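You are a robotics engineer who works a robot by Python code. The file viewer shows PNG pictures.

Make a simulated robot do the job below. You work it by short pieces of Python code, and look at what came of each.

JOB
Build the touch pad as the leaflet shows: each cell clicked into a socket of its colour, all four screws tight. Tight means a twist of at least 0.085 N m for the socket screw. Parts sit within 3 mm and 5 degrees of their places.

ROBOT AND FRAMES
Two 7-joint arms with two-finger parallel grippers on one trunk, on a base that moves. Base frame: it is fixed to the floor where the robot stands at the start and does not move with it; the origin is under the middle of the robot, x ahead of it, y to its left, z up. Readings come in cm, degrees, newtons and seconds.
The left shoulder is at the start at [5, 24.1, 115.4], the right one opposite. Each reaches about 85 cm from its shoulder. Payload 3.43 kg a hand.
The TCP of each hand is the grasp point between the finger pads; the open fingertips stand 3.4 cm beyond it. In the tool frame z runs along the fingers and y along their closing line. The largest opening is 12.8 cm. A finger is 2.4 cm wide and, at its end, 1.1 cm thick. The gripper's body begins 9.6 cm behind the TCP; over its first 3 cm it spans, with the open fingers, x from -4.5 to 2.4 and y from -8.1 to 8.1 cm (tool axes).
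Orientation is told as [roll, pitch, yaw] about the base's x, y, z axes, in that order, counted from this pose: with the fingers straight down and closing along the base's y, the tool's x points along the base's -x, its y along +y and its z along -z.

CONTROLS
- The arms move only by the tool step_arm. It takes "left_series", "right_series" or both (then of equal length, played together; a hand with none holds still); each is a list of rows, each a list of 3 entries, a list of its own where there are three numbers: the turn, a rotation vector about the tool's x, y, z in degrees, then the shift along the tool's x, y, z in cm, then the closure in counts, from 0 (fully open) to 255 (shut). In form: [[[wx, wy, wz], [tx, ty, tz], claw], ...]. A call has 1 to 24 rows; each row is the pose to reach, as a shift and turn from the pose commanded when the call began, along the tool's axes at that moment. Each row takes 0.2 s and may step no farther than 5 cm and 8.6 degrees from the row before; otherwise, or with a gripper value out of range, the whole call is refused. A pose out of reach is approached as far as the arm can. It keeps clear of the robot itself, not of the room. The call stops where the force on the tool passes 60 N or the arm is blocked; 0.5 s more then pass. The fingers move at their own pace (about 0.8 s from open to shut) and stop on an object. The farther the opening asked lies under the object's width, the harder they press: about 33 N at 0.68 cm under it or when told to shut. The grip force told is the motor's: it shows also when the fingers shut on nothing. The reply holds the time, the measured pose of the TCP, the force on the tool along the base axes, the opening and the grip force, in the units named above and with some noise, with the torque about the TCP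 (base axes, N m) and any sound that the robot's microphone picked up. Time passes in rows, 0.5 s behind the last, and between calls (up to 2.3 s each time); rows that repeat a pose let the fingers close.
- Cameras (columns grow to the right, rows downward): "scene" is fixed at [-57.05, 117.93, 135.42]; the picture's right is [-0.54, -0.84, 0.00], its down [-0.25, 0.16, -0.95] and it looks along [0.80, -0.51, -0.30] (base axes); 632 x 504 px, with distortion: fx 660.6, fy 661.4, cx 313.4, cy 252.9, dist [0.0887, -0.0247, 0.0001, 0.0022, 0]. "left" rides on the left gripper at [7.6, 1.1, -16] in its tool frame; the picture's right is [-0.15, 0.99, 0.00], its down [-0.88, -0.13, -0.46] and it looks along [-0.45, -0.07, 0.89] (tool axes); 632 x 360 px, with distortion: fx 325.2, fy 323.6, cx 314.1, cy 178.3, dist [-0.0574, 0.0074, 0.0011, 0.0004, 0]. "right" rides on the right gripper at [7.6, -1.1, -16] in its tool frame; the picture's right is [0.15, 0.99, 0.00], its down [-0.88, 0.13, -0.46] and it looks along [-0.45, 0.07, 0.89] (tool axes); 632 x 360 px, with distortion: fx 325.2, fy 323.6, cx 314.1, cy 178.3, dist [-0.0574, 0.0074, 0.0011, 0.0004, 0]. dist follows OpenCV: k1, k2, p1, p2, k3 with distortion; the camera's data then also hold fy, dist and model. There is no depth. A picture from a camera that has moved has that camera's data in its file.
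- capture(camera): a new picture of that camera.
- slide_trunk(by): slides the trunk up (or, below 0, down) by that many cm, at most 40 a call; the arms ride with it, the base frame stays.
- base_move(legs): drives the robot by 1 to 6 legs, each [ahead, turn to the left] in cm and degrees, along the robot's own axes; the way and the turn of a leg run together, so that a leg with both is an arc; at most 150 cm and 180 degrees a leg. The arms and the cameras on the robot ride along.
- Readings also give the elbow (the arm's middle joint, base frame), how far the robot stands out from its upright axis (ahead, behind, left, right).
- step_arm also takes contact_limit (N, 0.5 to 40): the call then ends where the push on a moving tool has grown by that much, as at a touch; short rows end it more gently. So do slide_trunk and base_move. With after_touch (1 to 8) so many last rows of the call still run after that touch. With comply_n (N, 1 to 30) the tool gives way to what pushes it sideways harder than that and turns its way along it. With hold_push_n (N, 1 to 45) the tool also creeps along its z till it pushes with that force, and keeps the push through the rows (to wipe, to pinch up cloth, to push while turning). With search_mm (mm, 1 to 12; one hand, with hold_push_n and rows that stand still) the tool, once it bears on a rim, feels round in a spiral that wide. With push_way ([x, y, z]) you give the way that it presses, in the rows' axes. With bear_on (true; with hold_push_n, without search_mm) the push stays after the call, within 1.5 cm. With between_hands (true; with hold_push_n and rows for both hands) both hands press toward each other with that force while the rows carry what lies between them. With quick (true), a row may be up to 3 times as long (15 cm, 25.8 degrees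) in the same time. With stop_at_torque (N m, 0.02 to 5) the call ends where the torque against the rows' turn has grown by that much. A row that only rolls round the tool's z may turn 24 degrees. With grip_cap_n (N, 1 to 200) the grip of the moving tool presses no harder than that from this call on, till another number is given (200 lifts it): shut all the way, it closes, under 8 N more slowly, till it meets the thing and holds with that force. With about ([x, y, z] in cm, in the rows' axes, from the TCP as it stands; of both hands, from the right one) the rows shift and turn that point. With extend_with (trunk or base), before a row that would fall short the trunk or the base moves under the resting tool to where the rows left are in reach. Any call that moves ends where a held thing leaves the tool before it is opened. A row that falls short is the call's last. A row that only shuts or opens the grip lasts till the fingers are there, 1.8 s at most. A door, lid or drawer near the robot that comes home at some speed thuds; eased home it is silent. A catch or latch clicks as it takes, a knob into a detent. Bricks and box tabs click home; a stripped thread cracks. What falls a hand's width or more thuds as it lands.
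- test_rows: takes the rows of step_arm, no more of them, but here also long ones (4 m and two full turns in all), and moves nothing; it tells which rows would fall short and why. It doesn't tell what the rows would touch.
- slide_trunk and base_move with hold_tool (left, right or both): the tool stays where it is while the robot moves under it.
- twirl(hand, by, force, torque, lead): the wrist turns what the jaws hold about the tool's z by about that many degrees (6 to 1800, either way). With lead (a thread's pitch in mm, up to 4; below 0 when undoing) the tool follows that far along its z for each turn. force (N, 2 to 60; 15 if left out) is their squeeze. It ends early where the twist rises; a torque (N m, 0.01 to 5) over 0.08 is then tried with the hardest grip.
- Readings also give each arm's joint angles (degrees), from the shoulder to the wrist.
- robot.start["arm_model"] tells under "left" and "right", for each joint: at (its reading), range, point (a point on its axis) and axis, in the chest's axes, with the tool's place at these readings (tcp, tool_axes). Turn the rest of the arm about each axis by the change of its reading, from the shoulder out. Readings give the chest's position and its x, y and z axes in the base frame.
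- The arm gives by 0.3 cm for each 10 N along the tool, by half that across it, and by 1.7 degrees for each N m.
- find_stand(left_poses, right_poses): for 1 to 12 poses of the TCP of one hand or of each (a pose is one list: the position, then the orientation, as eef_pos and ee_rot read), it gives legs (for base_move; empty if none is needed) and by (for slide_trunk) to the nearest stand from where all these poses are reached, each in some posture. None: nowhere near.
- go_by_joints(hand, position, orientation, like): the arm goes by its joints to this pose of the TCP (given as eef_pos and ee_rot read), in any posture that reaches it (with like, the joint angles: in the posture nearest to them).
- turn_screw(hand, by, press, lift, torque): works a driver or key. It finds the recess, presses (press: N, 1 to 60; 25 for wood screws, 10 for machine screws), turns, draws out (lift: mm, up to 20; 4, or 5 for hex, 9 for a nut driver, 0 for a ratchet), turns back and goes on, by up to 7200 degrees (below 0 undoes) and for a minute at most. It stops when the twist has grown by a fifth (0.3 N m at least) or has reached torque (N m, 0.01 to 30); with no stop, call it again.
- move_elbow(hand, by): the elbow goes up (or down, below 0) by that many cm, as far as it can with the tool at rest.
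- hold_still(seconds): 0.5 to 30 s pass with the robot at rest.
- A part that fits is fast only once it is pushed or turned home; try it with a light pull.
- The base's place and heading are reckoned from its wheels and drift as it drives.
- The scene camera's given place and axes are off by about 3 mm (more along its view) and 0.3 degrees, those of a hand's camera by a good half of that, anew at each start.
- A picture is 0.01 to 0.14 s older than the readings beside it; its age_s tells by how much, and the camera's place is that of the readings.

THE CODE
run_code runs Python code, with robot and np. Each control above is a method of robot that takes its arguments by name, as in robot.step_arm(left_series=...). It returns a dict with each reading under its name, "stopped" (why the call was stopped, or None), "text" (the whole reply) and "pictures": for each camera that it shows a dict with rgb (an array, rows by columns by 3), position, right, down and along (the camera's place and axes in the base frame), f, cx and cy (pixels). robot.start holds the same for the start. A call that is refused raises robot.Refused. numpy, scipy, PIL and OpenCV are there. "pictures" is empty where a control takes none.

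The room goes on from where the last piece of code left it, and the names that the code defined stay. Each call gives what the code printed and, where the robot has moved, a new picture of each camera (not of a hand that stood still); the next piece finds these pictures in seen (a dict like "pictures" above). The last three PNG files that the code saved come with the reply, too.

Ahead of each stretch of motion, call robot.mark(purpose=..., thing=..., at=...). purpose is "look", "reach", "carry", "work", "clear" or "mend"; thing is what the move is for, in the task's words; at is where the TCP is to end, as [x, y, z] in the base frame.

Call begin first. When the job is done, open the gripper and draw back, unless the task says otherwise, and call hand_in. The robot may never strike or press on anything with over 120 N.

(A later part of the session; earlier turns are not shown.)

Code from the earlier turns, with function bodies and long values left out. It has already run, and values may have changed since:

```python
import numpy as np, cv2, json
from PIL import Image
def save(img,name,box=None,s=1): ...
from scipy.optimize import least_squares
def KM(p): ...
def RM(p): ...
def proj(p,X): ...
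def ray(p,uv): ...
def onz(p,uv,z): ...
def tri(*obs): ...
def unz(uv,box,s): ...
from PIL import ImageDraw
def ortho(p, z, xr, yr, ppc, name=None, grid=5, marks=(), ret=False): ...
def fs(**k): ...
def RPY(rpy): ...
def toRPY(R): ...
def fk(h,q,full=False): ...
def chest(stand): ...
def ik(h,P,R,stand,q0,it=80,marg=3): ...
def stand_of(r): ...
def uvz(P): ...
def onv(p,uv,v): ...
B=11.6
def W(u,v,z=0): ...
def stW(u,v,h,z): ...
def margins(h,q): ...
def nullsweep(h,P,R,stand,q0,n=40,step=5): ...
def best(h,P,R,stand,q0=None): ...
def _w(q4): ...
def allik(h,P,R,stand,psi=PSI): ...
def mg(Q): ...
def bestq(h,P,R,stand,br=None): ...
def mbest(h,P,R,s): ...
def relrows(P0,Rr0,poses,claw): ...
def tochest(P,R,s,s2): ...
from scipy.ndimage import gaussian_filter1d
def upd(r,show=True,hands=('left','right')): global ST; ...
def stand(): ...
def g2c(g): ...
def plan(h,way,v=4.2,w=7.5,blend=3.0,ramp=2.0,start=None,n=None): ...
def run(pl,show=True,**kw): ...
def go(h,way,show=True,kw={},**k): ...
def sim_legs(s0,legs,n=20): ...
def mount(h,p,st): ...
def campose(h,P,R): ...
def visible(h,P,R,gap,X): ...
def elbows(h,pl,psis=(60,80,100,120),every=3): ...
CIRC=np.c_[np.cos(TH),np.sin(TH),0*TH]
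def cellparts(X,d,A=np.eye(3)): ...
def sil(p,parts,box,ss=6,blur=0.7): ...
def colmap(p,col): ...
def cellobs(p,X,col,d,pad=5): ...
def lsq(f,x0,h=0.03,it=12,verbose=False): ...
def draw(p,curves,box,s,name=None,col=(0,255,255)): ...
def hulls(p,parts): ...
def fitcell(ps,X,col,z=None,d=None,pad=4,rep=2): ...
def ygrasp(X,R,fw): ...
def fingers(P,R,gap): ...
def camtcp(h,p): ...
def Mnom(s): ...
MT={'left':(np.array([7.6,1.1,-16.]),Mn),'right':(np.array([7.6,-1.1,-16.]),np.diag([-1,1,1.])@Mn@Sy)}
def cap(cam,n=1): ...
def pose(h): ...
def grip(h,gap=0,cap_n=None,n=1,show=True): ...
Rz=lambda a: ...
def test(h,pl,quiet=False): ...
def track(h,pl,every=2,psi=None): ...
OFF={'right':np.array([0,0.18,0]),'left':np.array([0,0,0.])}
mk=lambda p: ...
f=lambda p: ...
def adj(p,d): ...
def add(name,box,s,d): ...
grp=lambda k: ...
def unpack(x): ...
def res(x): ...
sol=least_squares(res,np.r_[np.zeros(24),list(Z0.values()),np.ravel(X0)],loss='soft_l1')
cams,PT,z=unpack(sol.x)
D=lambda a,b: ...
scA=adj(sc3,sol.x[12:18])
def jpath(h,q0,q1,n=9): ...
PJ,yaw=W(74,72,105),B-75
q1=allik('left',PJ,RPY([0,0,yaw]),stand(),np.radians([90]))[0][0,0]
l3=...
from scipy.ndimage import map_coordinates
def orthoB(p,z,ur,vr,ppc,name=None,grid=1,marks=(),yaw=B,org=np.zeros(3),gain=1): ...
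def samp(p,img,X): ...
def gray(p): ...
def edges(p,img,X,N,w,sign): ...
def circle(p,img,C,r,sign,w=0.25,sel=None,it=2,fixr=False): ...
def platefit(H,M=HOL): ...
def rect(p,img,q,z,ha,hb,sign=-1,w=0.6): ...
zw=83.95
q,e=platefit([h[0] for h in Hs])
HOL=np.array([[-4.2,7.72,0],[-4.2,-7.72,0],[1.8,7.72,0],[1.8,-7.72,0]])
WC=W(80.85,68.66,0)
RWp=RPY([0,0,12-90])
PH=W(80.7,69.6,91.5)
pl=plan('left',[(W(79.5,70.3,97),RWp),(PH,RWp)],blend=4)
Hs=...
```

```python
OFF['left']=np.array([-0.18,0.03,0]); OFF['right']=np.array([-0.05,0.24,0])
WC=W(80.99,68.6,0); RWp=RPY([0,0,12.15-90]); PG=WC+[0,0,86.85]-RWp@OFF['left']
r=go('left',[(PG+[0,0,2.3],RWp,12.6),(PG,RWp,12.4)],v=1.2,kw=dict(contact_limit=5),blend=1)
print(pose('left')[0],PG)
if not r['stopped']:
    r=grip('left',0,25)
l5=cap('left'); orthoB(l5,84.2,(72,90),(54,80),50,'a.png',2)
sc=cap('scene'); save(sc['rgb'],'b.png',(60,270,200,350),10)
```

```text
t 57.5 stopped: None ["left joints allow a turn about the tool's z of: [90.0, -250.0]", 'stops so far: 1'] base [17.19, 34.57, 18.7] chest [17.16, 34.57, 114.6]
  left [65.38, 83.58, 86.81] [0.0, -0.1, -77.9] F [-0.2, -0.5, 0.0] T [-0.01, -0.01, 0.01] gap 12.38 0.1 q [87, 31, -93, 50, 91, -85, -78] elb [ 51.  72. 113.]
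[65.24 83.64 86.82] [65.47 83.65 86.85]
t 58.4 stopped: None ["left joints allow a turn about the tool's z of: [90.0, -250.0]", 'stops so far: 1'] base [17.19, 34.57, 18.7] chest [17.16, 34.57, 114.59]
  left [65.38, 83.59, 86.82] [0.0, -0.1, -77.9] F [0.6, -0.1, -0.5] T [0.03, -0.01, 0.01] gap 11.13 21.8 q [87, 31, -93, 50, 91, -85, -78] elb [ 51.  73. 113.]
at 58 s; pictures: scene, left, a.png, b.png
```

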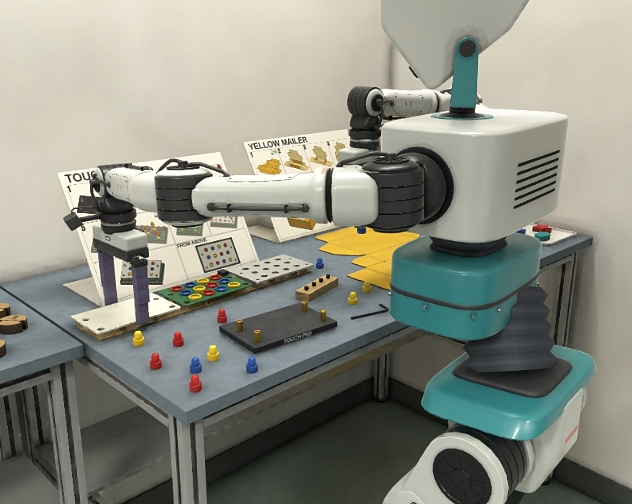

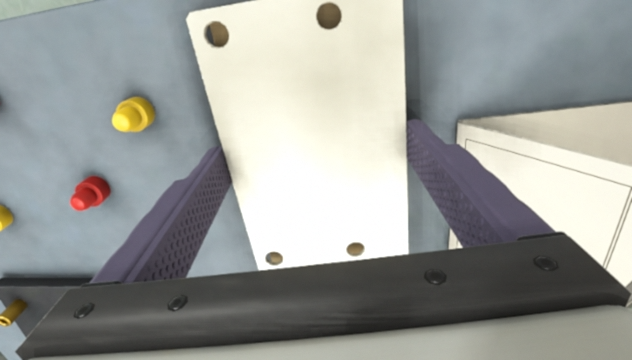

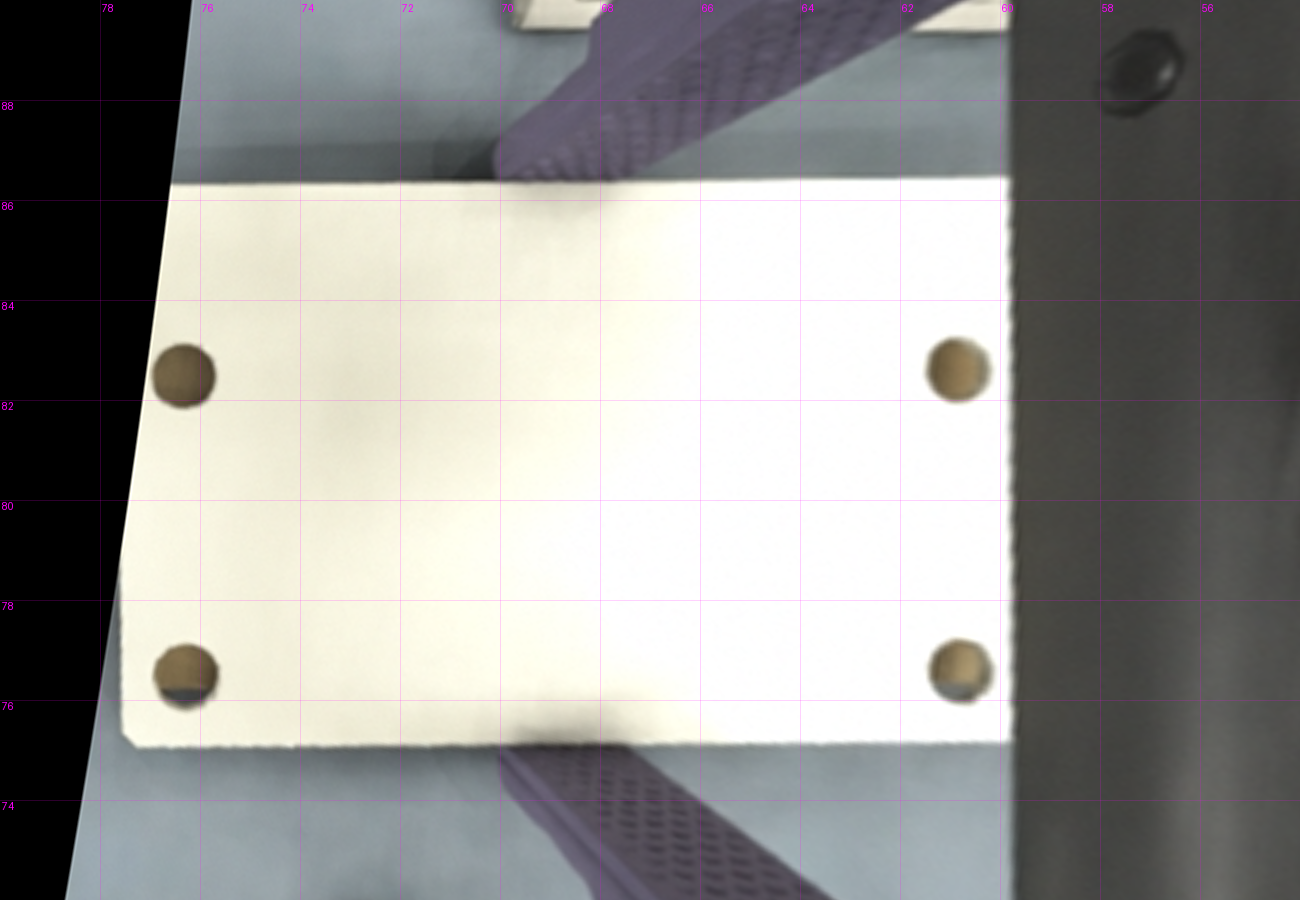

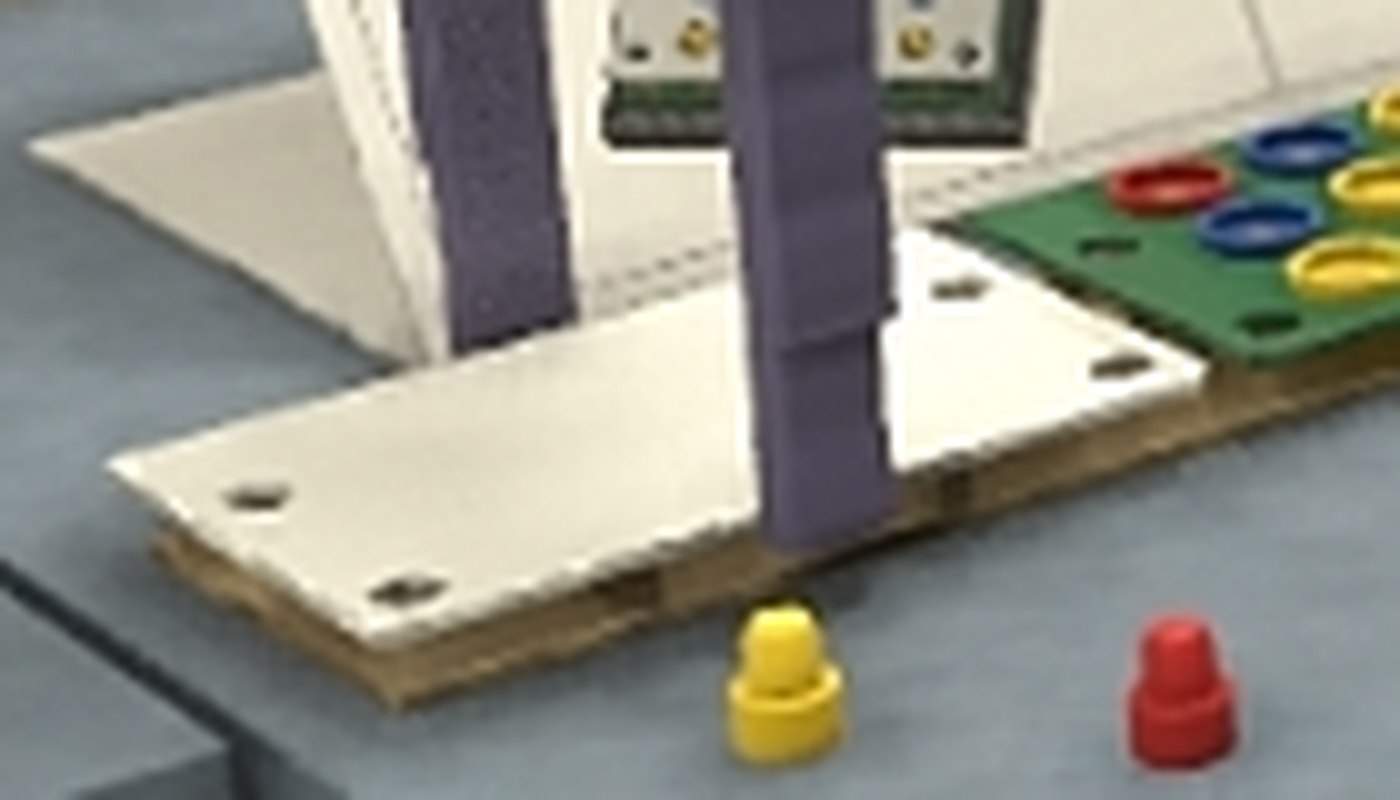

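```python
def toolcam(p):
    q=dict(p); t,M=MT[p['cam']]; q['position']=t.copy(); q['right'],q['down'],q['along']=M; return q
P,R=camtcp('left',l5)
Hs=[circle(l5,gray(l5),W(80.78,68.6)+Rz(12)@h+[0,0,84.2],0.64,1,0.3,it=3) for h in HOL]
HW=np.array([R.T@(h[0]-P) for h in Hs]); print(HW,[round(h[1],2) for h in Hs])
POST=np.array([PT[k] for k in('pFL','pFR','pBL','pBR')]); qP,e=platefit(POST); print(qP,e)
def alignpose(Ht,Xt,z):
    f=lambda q:((Ht@RPY([0,0,q[2]]).T)[:,:2]+q[:2]-Xt[:,:2]).ravel()
    best=min((least_squares(f,[*Xt[:,:2].mean(0),y]) for y in(-85,95)),key=lambda s:s.cost)
    return np.r_[best.x[:2],z],best.x[2],np.round(best.fun,2)
PP,yaw,e=alignpose(HW,POST,89.6); print(PP,yaw,e); RP=RPY([0,0,yaw])
pl=plan('left',[(P+[-0.3,0,5.5],R),(PP+[1.5,1,3.8],RP),(PP,RP)],blend=3.5,v=3.5); track('left',pl)
if test('left',pl):
    robot.mark(purpose='carry',thing='white plate',at=[PP[0],PP[1],86.8])
    r=run({'left':pl}); l6=cap('left'); r12=cap('right'); sc4=cap('scene')
    save(sc4['rgb'],'a.png',(205,285,355,365),10); save(r12['rgb'],'b.png',(450,0,632,230),5); save(l6['rgb'],'c.png',(170,0,430,280),4)
```

```text
[[ 7.52 -4.18  2.61]
 [-7.98 -4.24  2.65]
 [ 7.49  1.82  2.61]
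 [-8.    1.79  2.65]] [np.float64(0.65), np.float64(0.64), np.float64(0.64), np.float64(0.64)]
[45.   60.3   5.37] [-0.02  0.02  0.01 -0.02  0.02  0.01 -0.   -0.01]
[45.08 60.55 89.6 ] -84.44662002956387 [-0.03  0.07 -0.   -0.07  0.02  0.05  0.02 -0.06]
branch 0 psi 88.0
[81. 69. 88.] (array([ 87.,  32., -92.,  51.,  90., -86., -78.]), 29, array([ 51.,  73., 113.]))
[79. 68. 92.] (array([ 93.,  36., -93.,  59.,  93., -90., -73.]), 25, array([ 50.,  75., 116.]))
[74. 64. 93.] (array([ 94.,  43., -93.,  81.,  93., -90., -60.]), 25, array([ 47.,  77., 116.]))
[68. 59. 93.] (array([ 95.,  47., -93.,  98.,  93., -90., -49.]), 25, array([ 46.,  79., 116.]))
[63. 55. 93.] (array([ 95.,  48., -92., 112.,  94., -90., -37.]), 25, array([ 45.,  79., 117.]))
[58. 51. 92.] (array([ 94.,  46., -92., 123.,  93., -89., -26.]), 21, array([ 46.,  79., 116.]))
[56. 50. 90.] (array([ 91.,  46., -94., 127.,  89., -87., -22.]), 17, array([ 46.,  78., 115.]))
test left every row is in reach
t 61.3 stopped: None ["left joints allow a turn about the tool's z of: [150.0, -190.0]", 'stops so far: 1'] base [17.19, 34.57, 18.7] chest [17.16, 34.49, 114.78]
  left [45.07, 60.73, 89.62] [-0.2, 0.0, -84.4] F [0.2, 0.1, -1.0] T [-0.03, 0.01, -0.02] gap 11.14 22.5 q [91, 46, -94, 126, 89, -87, -23] elb [ 46.  78. 115.]
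at 61 s; pictures: scene, left, a.png, b.png, c.png
```

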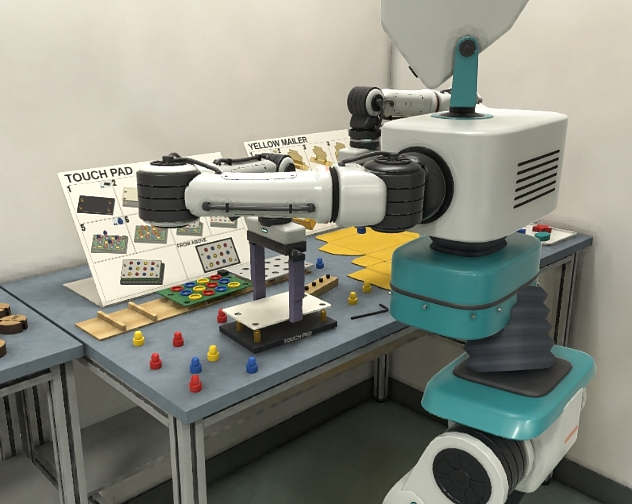

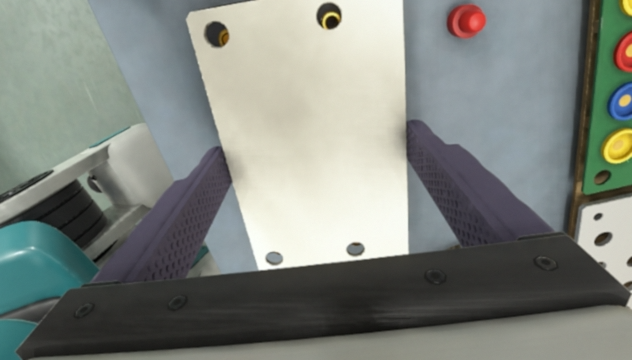

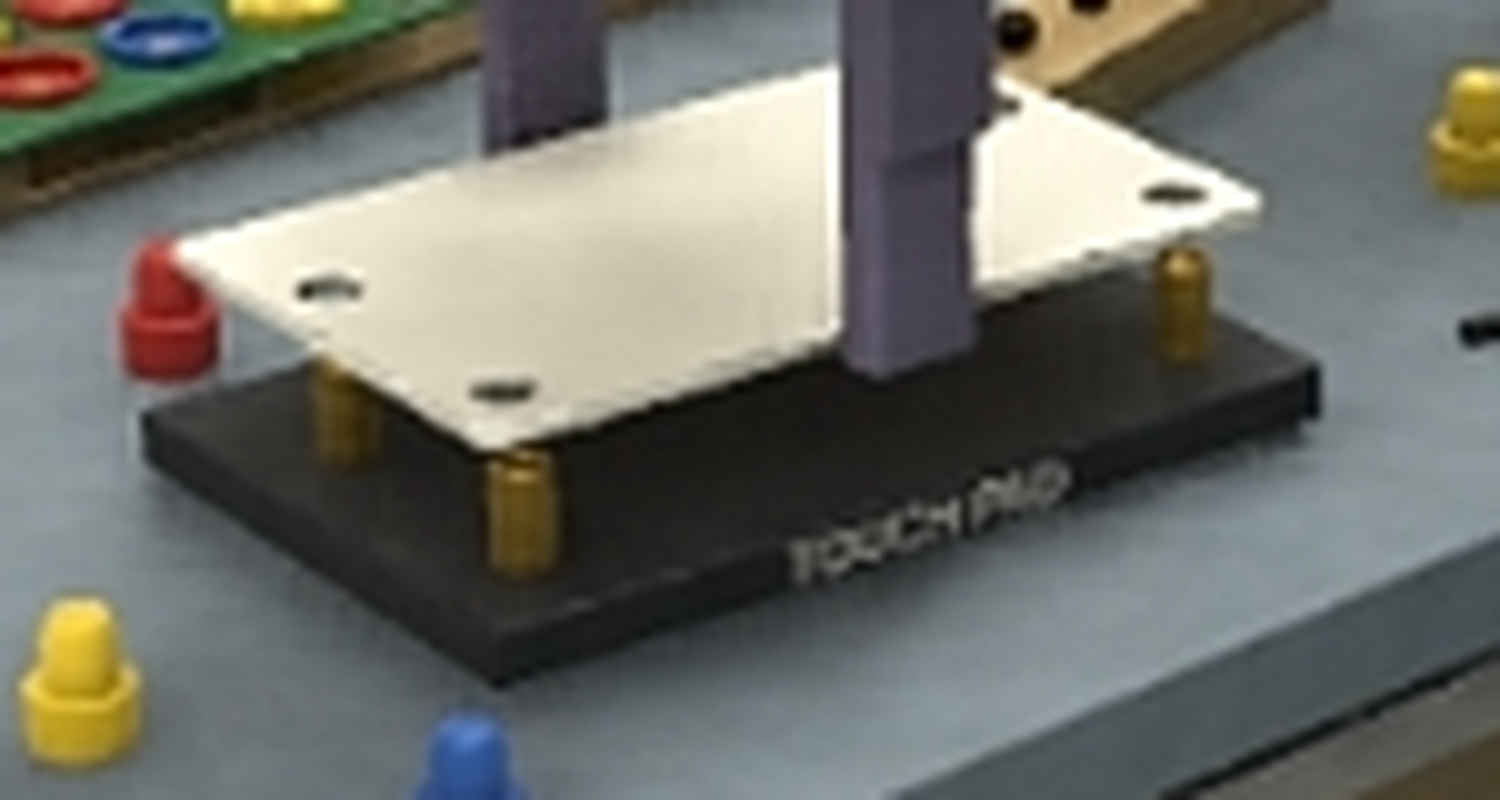

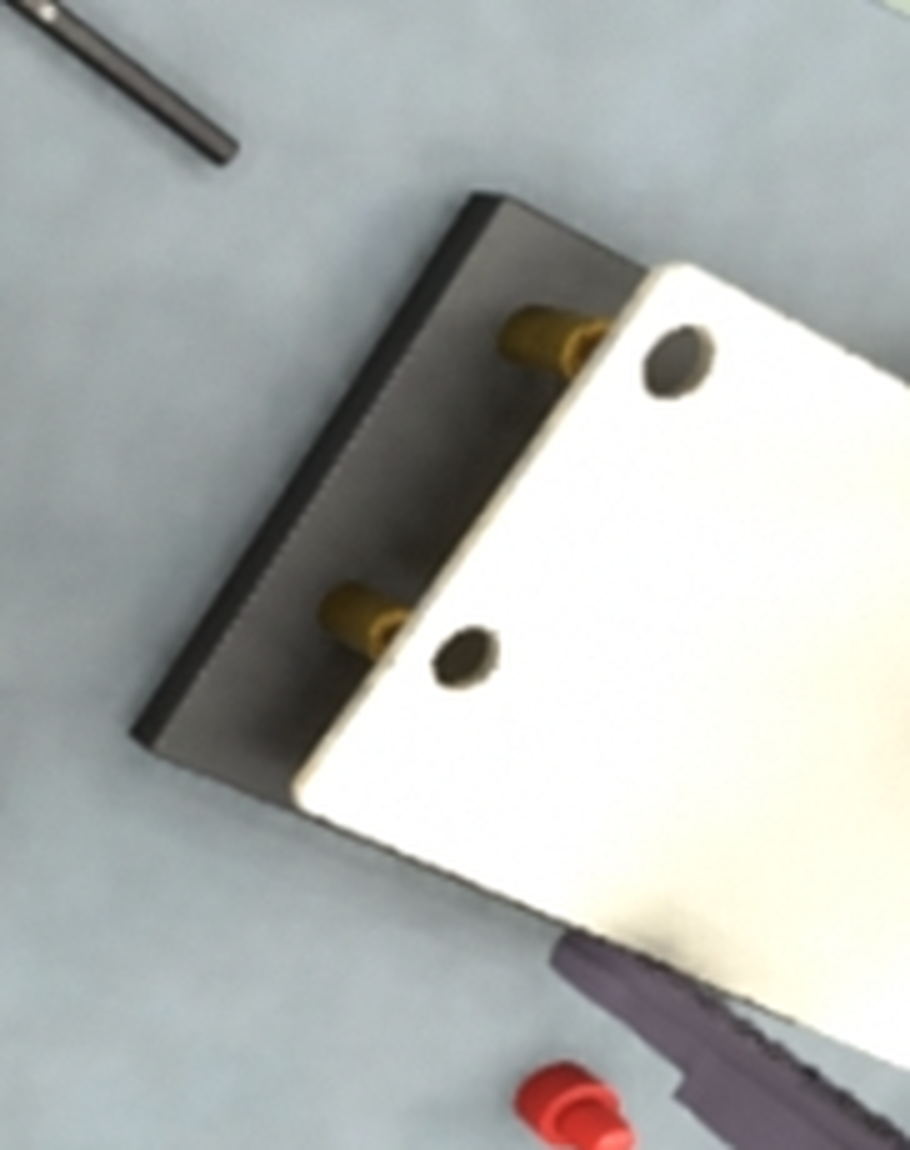

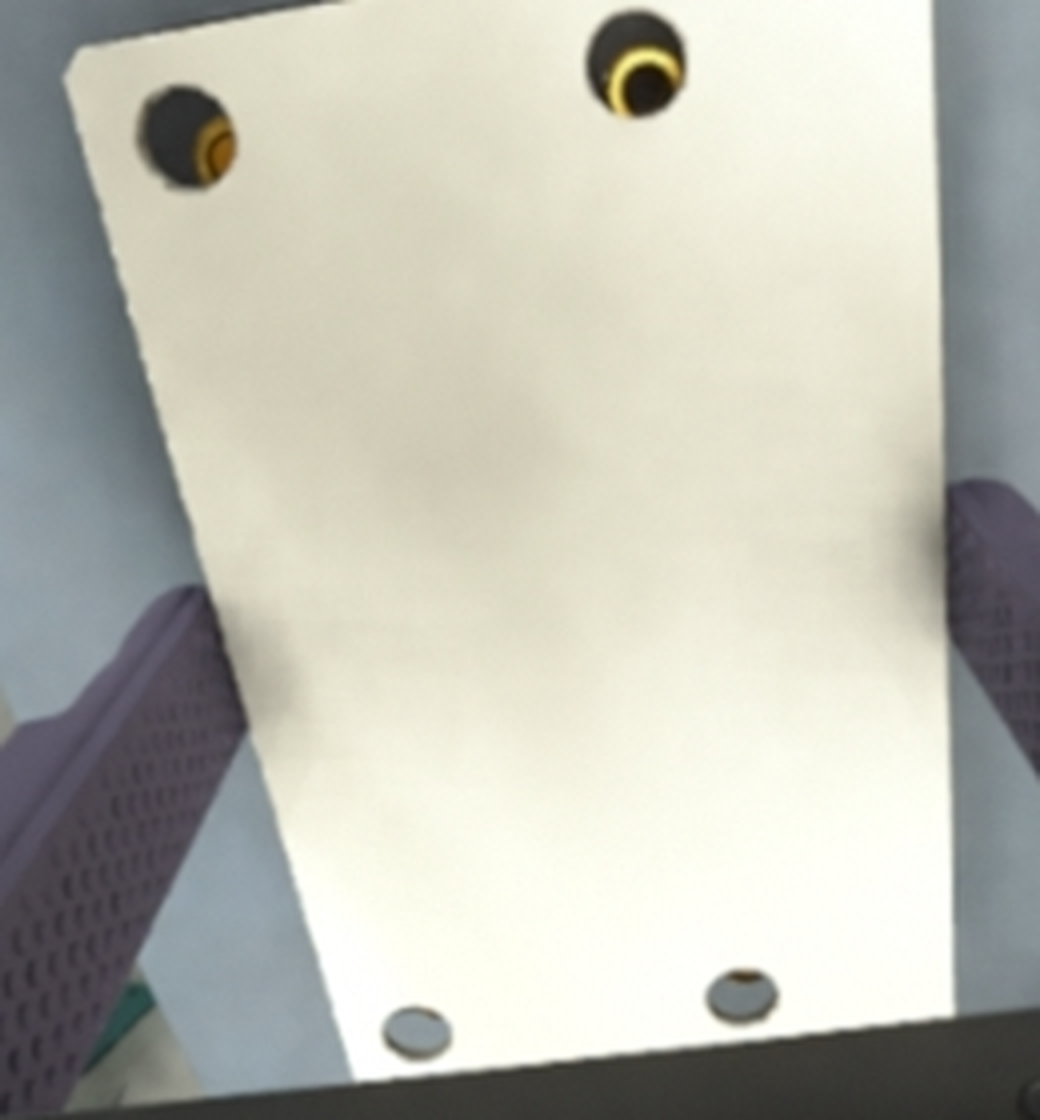

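```python
P,R=camtcp('left',l6); Hn=HW@R.T+P
pb=onz(l6,unz((647,88),(170,0),4),85.65); pf=onz(l6,unz((231,158),(170,0),4),85.65)
print('left cam BL',Rz(-B)@(pb-Hn[2]),'FL',Rz(-B)@(pf-Hn[0]))
rA=adj(r12,sol.x[6:12])
# static cameras: holes against posts
for zz in (86.7,86.9):
    for k,i,a in (('FR',1,(679,361)),('BR',3,(467,657))):
        h=onz(rA,unz(a,(450,0),5),zz); print('right',zz,k,Rz(-B)@(POST[i]-h))
    for k,i,a in (('FL',0,(505,391)),('BL',2,(329,288)),('FR',1,(1174,193))):
        h=onz(scA,unz(a,(205,285),10),zz); print('scene',zz,k,Rz(-B)@(POST[i]-h))
print(tri((rA,unz((679,361),(450,0),5)),(scA,unz((1174,193),(205,285),10))),POST[1])
draw(scA,[CIRC*.5+p for p in POST],(205,285,355,365),10,'a.png'); draw(rA,[CIRC*.5+p for p in POST],(490,40,632,160),8,'b.png')
```

```text
left cam BL [ 0.14 -0.36 -1.37] FL [ 0.13 -0.39 -1.39]
right 86.7 FR [ 0.22 -0.67 -1.23]
right 86.7 BR [ 0.18 -0.66 -1.23]
scene 86.7 FL [-0.46 -0.01 -1.23]
scene 86.7 BL [-0.52 -0.   -1.23]
scene 86.7 FR [-0.5   0.2  -1.23]
right 86.9 FR [ 0.2  -0.5  -1.43]
right 86.9 BR [ 0.2  -0.5  -1.43]
scene 86.9 FL [-0.1  -0.3  -1.43]
scene 86.9 BL [-0.14 -0.29 -1.43]
scene 86.9 FR [-0.16 -0.15 -1.43]
(array([41.4 , 52.64, 87.05]), [array([0.1, 0.4]), array([0.2, 0.1])]) [41.64 52.27 85.47]
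at 61 s; pictures: a.png, b.png
```

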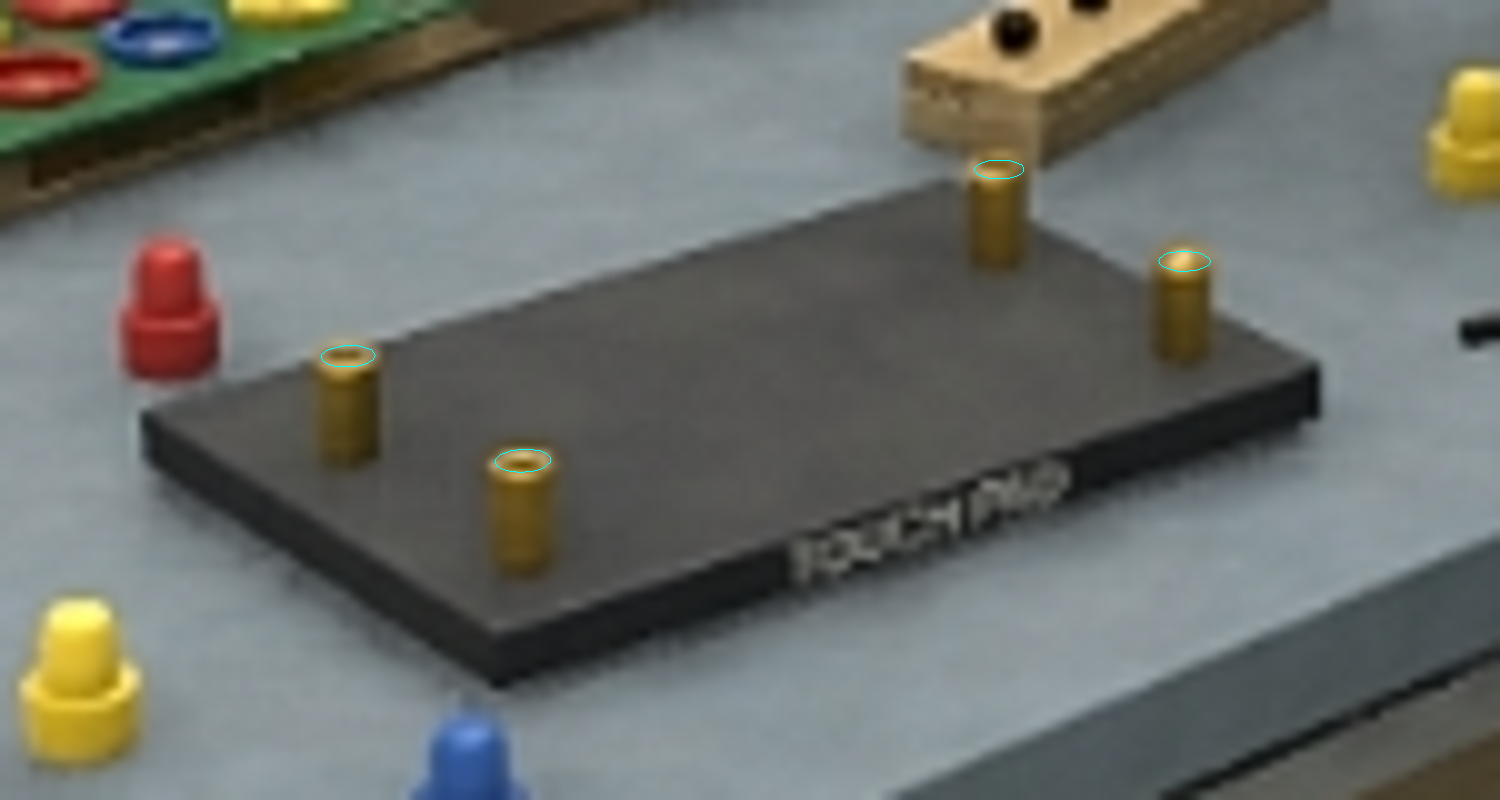

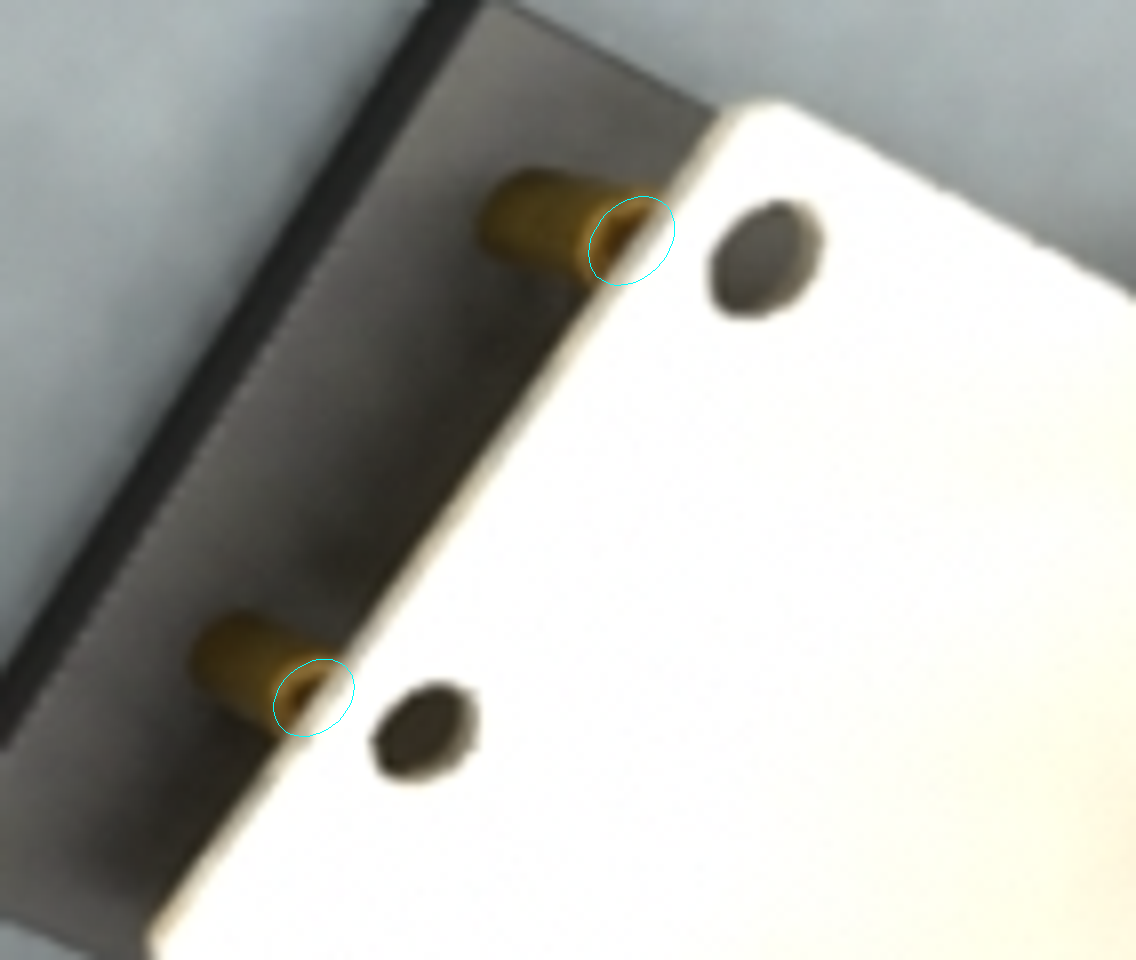

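```python
def rel(h,ds,dyaw=0,gap=None,show=True,kw={},**k):
    """ds: list of cumulative shifts in bench axes"""
    P,R=pose(h); way=[(P+Rz(B)@np.array(d,float),Rz(dyaw)@R,gap) for d in np.atleast_2d(ds)]
    return run({h:plan(h,way,start=(P,R),**k)},show,**kw)
r=rel('left',[0.16,-0.37,-0.9],dyaw=0.1,v=0.5,ramp=1)
l7=cap('left'); r13=cap('right')
P,R=camtcp('left',l7); Hn=HW@R.T+P
I=orthoB(l7,85.65,(50,62),(39,61),66,'a.png',1,[np.r_[h,0.55] for h in Hn])
save(r13['rgb'],'b.png',(490,40,632,160),8)
```

```text
t 62.2 stopped: None ["left joints allow a turn about the tool's z of: [150.0, -190.0]", 'stops so far: 1'] base [17.19, 34.57, 18.7] chest [17.16, 34.49, 114.78]
  left [45.33, 60.21, 88.56] [-0.2, 0.0, -84.5] F [0.0, -0.3, -1.4] T [-0.01, 0.03, 0.02] gap 11.14 22.4 q [90, 45, -95, 126, 87, -86, -22] elb [ 46.  78. 115.]
at 62 s; pictures: scene, left, a.png, b.png
```

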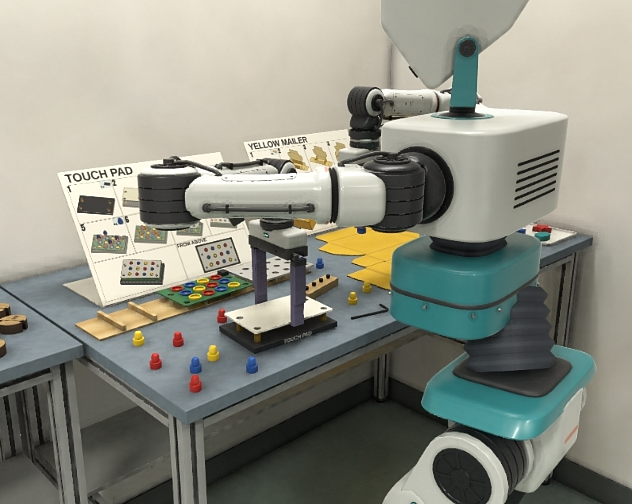

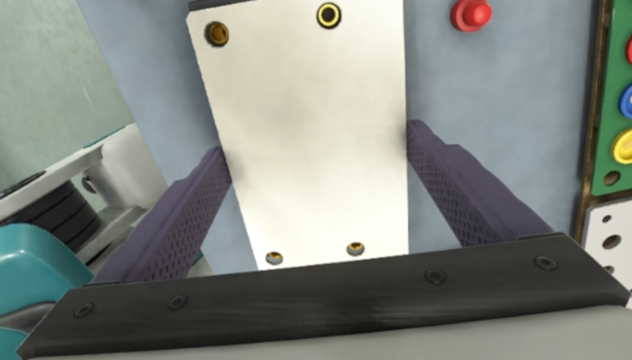

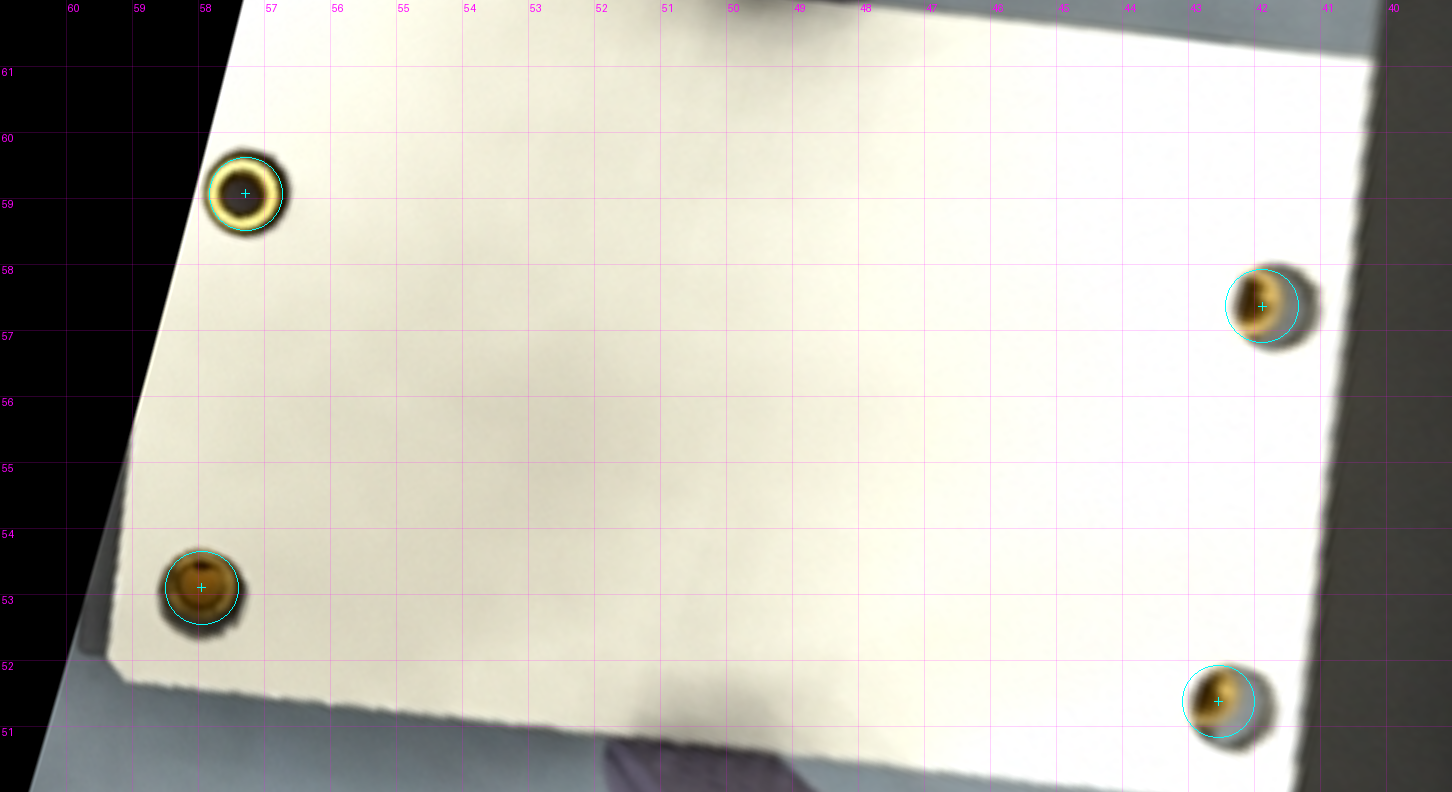

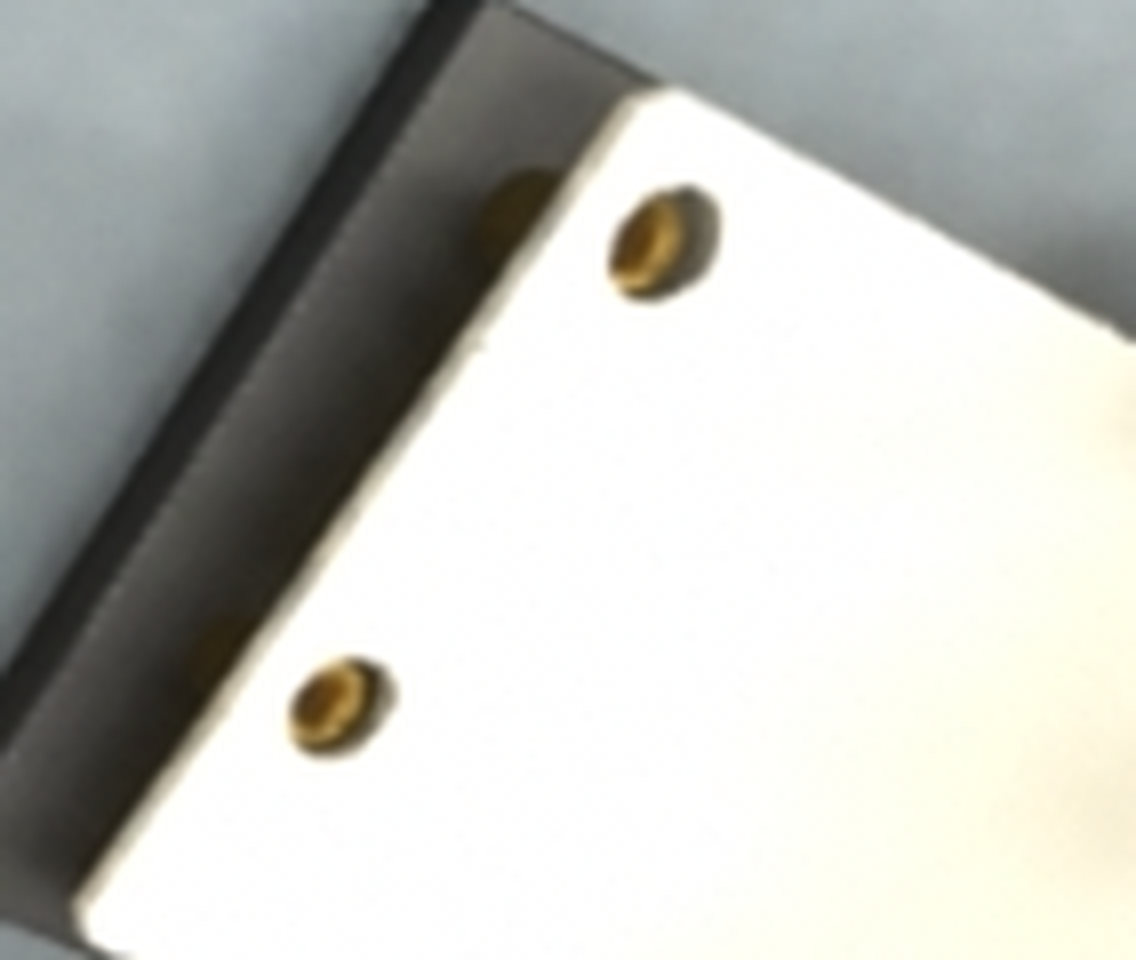

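```python
r=rel('left',[[0.0,0.04,-0.3],[0,0.04,-2.6]],v=0.25,ramp=1,blend=0,kw=dict(contact_limit=5))
print(pose('left')[0])
l8=cap('left'); r14=cap('right'); sc=cap('scene'); save(sc['rgb'],'a.png',(205,285,355,365),8); save(r14['rgb'],'b.png',(470,30,632,200),5)
```

```text
t 64.8 stopped: stopped in row 11 (left hand): the force on the tool changed by as much as was asked; the commanded pose now lies on the row's line, as far along as the tool got ["left joints allow a turn about the tool's z of: [150.0, -190.0]", 'stops so far: 1', "stopped in row 11 (left hand): the force on the tool changed by as much as was asked; the commanded pose now lies on the row's line, as far along as the tool got"] base [17.19, 34.57, 18.7] chest [17.15, 34.48, 114.78]
  left [45.3, 60.25, 86.71] [0.0, 0.2, -84.2] F [-1.5, -0.5, 0.7] T [-0.01, -0.02, 0.01] gap 11.14 22.3 q [88, 44, -97, 125, 84, -84, -22] elb [ 47.  78. 114.]
[45.36 60.32 86.76]
at 65 s; pictures: scene, left, a.png, b.png
```

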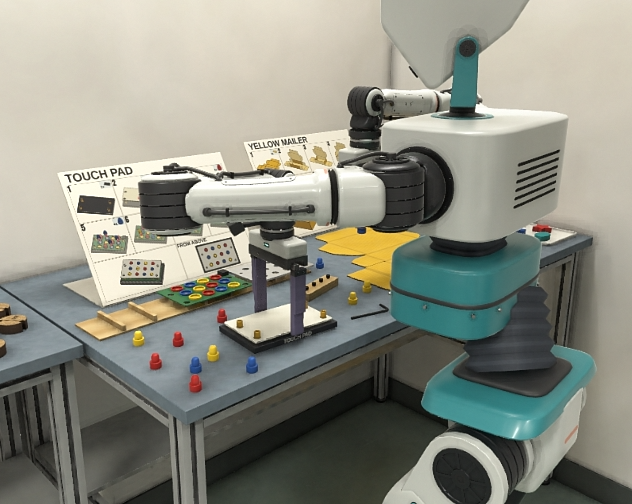

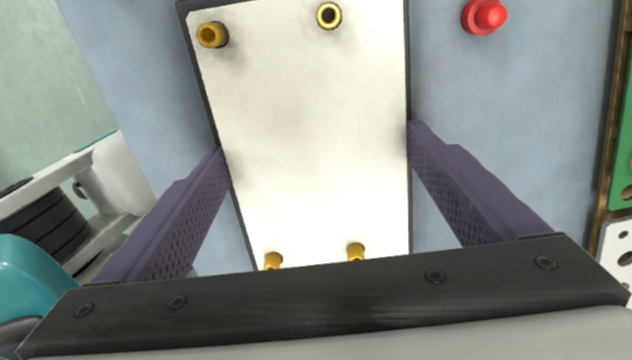

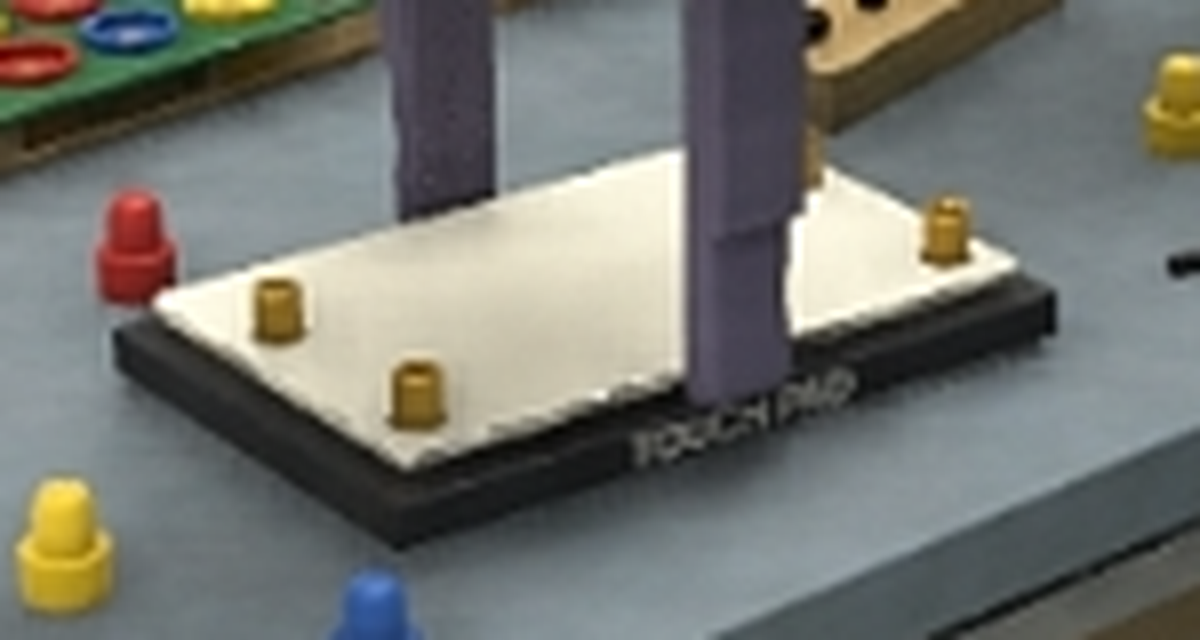

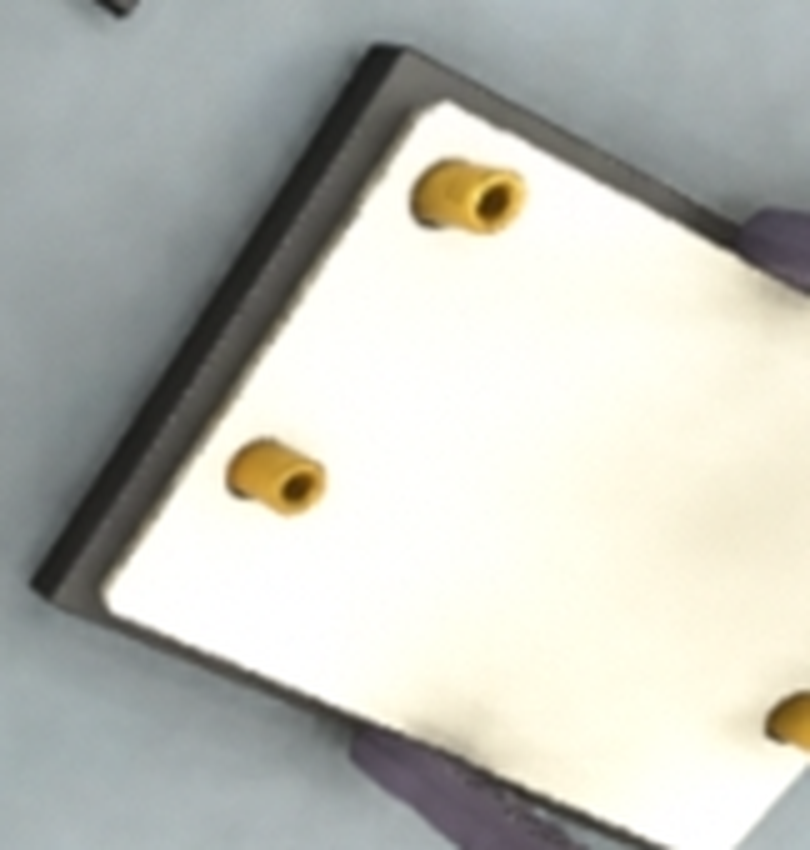

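```python
P8,R8=camtcp('left',l8); Hplaced=HW@R8.T+P8
robot.mark(purpose='clear',thing='white plate',at=(P8+[0,0,5]).tolist())
grip('left',12.6,show=False)
GC=W(80.95,49.7,0); RGp=RPY([0,0,12-90]); PH=W(80.75,50.6,91.5)
pl=plan('left',[(P8+[0,0,6],R8),(PH+[-2,-0.4,1.8],RGp),(PH,RGp)],blend=3)
if test('left',pl):
    robot.mark(purpose='reach',thing='green board',at=(GC+[0,0,86.8]).tolist())
    r=run({'left':pl}); l9=cap('left'); r15=cap('right')
    for zz in (84.1,84.3):
        Hs=[circle(l9,l9['rgbf'][...,1],GC+Rz(12)@h+[0,0,zz],0.64,1,0.4,it=3) for h in HOL]
        for h in Hs: print(uvz(h[0]),np.array(h[1:]))
        print(platefit([h[0] for h in Hs],HOL))
    orthoB(l9,84.3,(72,90),(37,61),56,'a.png',2); save(r15['rgb'],'b.png',(470,30,632,220),5)
```

```text
test left every row is in reach
t 68.0 stopped: None ["left joints allow a turn about the tool's z of: [110.0, -230.0]", 'stops so far: 1'] base [17.19, 34.57, 18.8] chest [17.11, 34.47, 115.13]
  left [69.2, 65.87, 91.41] [-0.5, 0.0, -78.2] F [0.4, -0.2, -1.4] T [0.03, -0.02, 0.0] gap 12.61 0.0 q [90, 16, -90, 57, 90, -90, -56] elb [ 55.  66. 115.]
[76.9  57.28 84.1 ] [0.7  0.01]
[77.   41.82 84.1 ] [0.67 0.01]
[82.91 57.33 84.1 ] [0.69 0.01]
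[83.02 41.84 84.1 ] [0.67 0.01]
(array([69.53, 64.88, 11.97]), array([ 0.  , -0.01,  0.01,  0.01,  0.01, -0.02, -0.01,  0.02]))
[76.95 57.29 84.3 ] [0.69 0.01]
[77.04 41.96 84.3 ] [0.66 0.01]
[82.9  57.34 84.3 ] [0.68 0.01]
[83.01 41.98 84.3 ] [0.66 0.01]
(array([69.53, 64.96, 11.97]), array([-0.04,  0.05, -0.01, -0.06,  0.02,  0.05,  0.02, -0.04]))
at 68 s; pictures: scene, left, a.png, b.png
```

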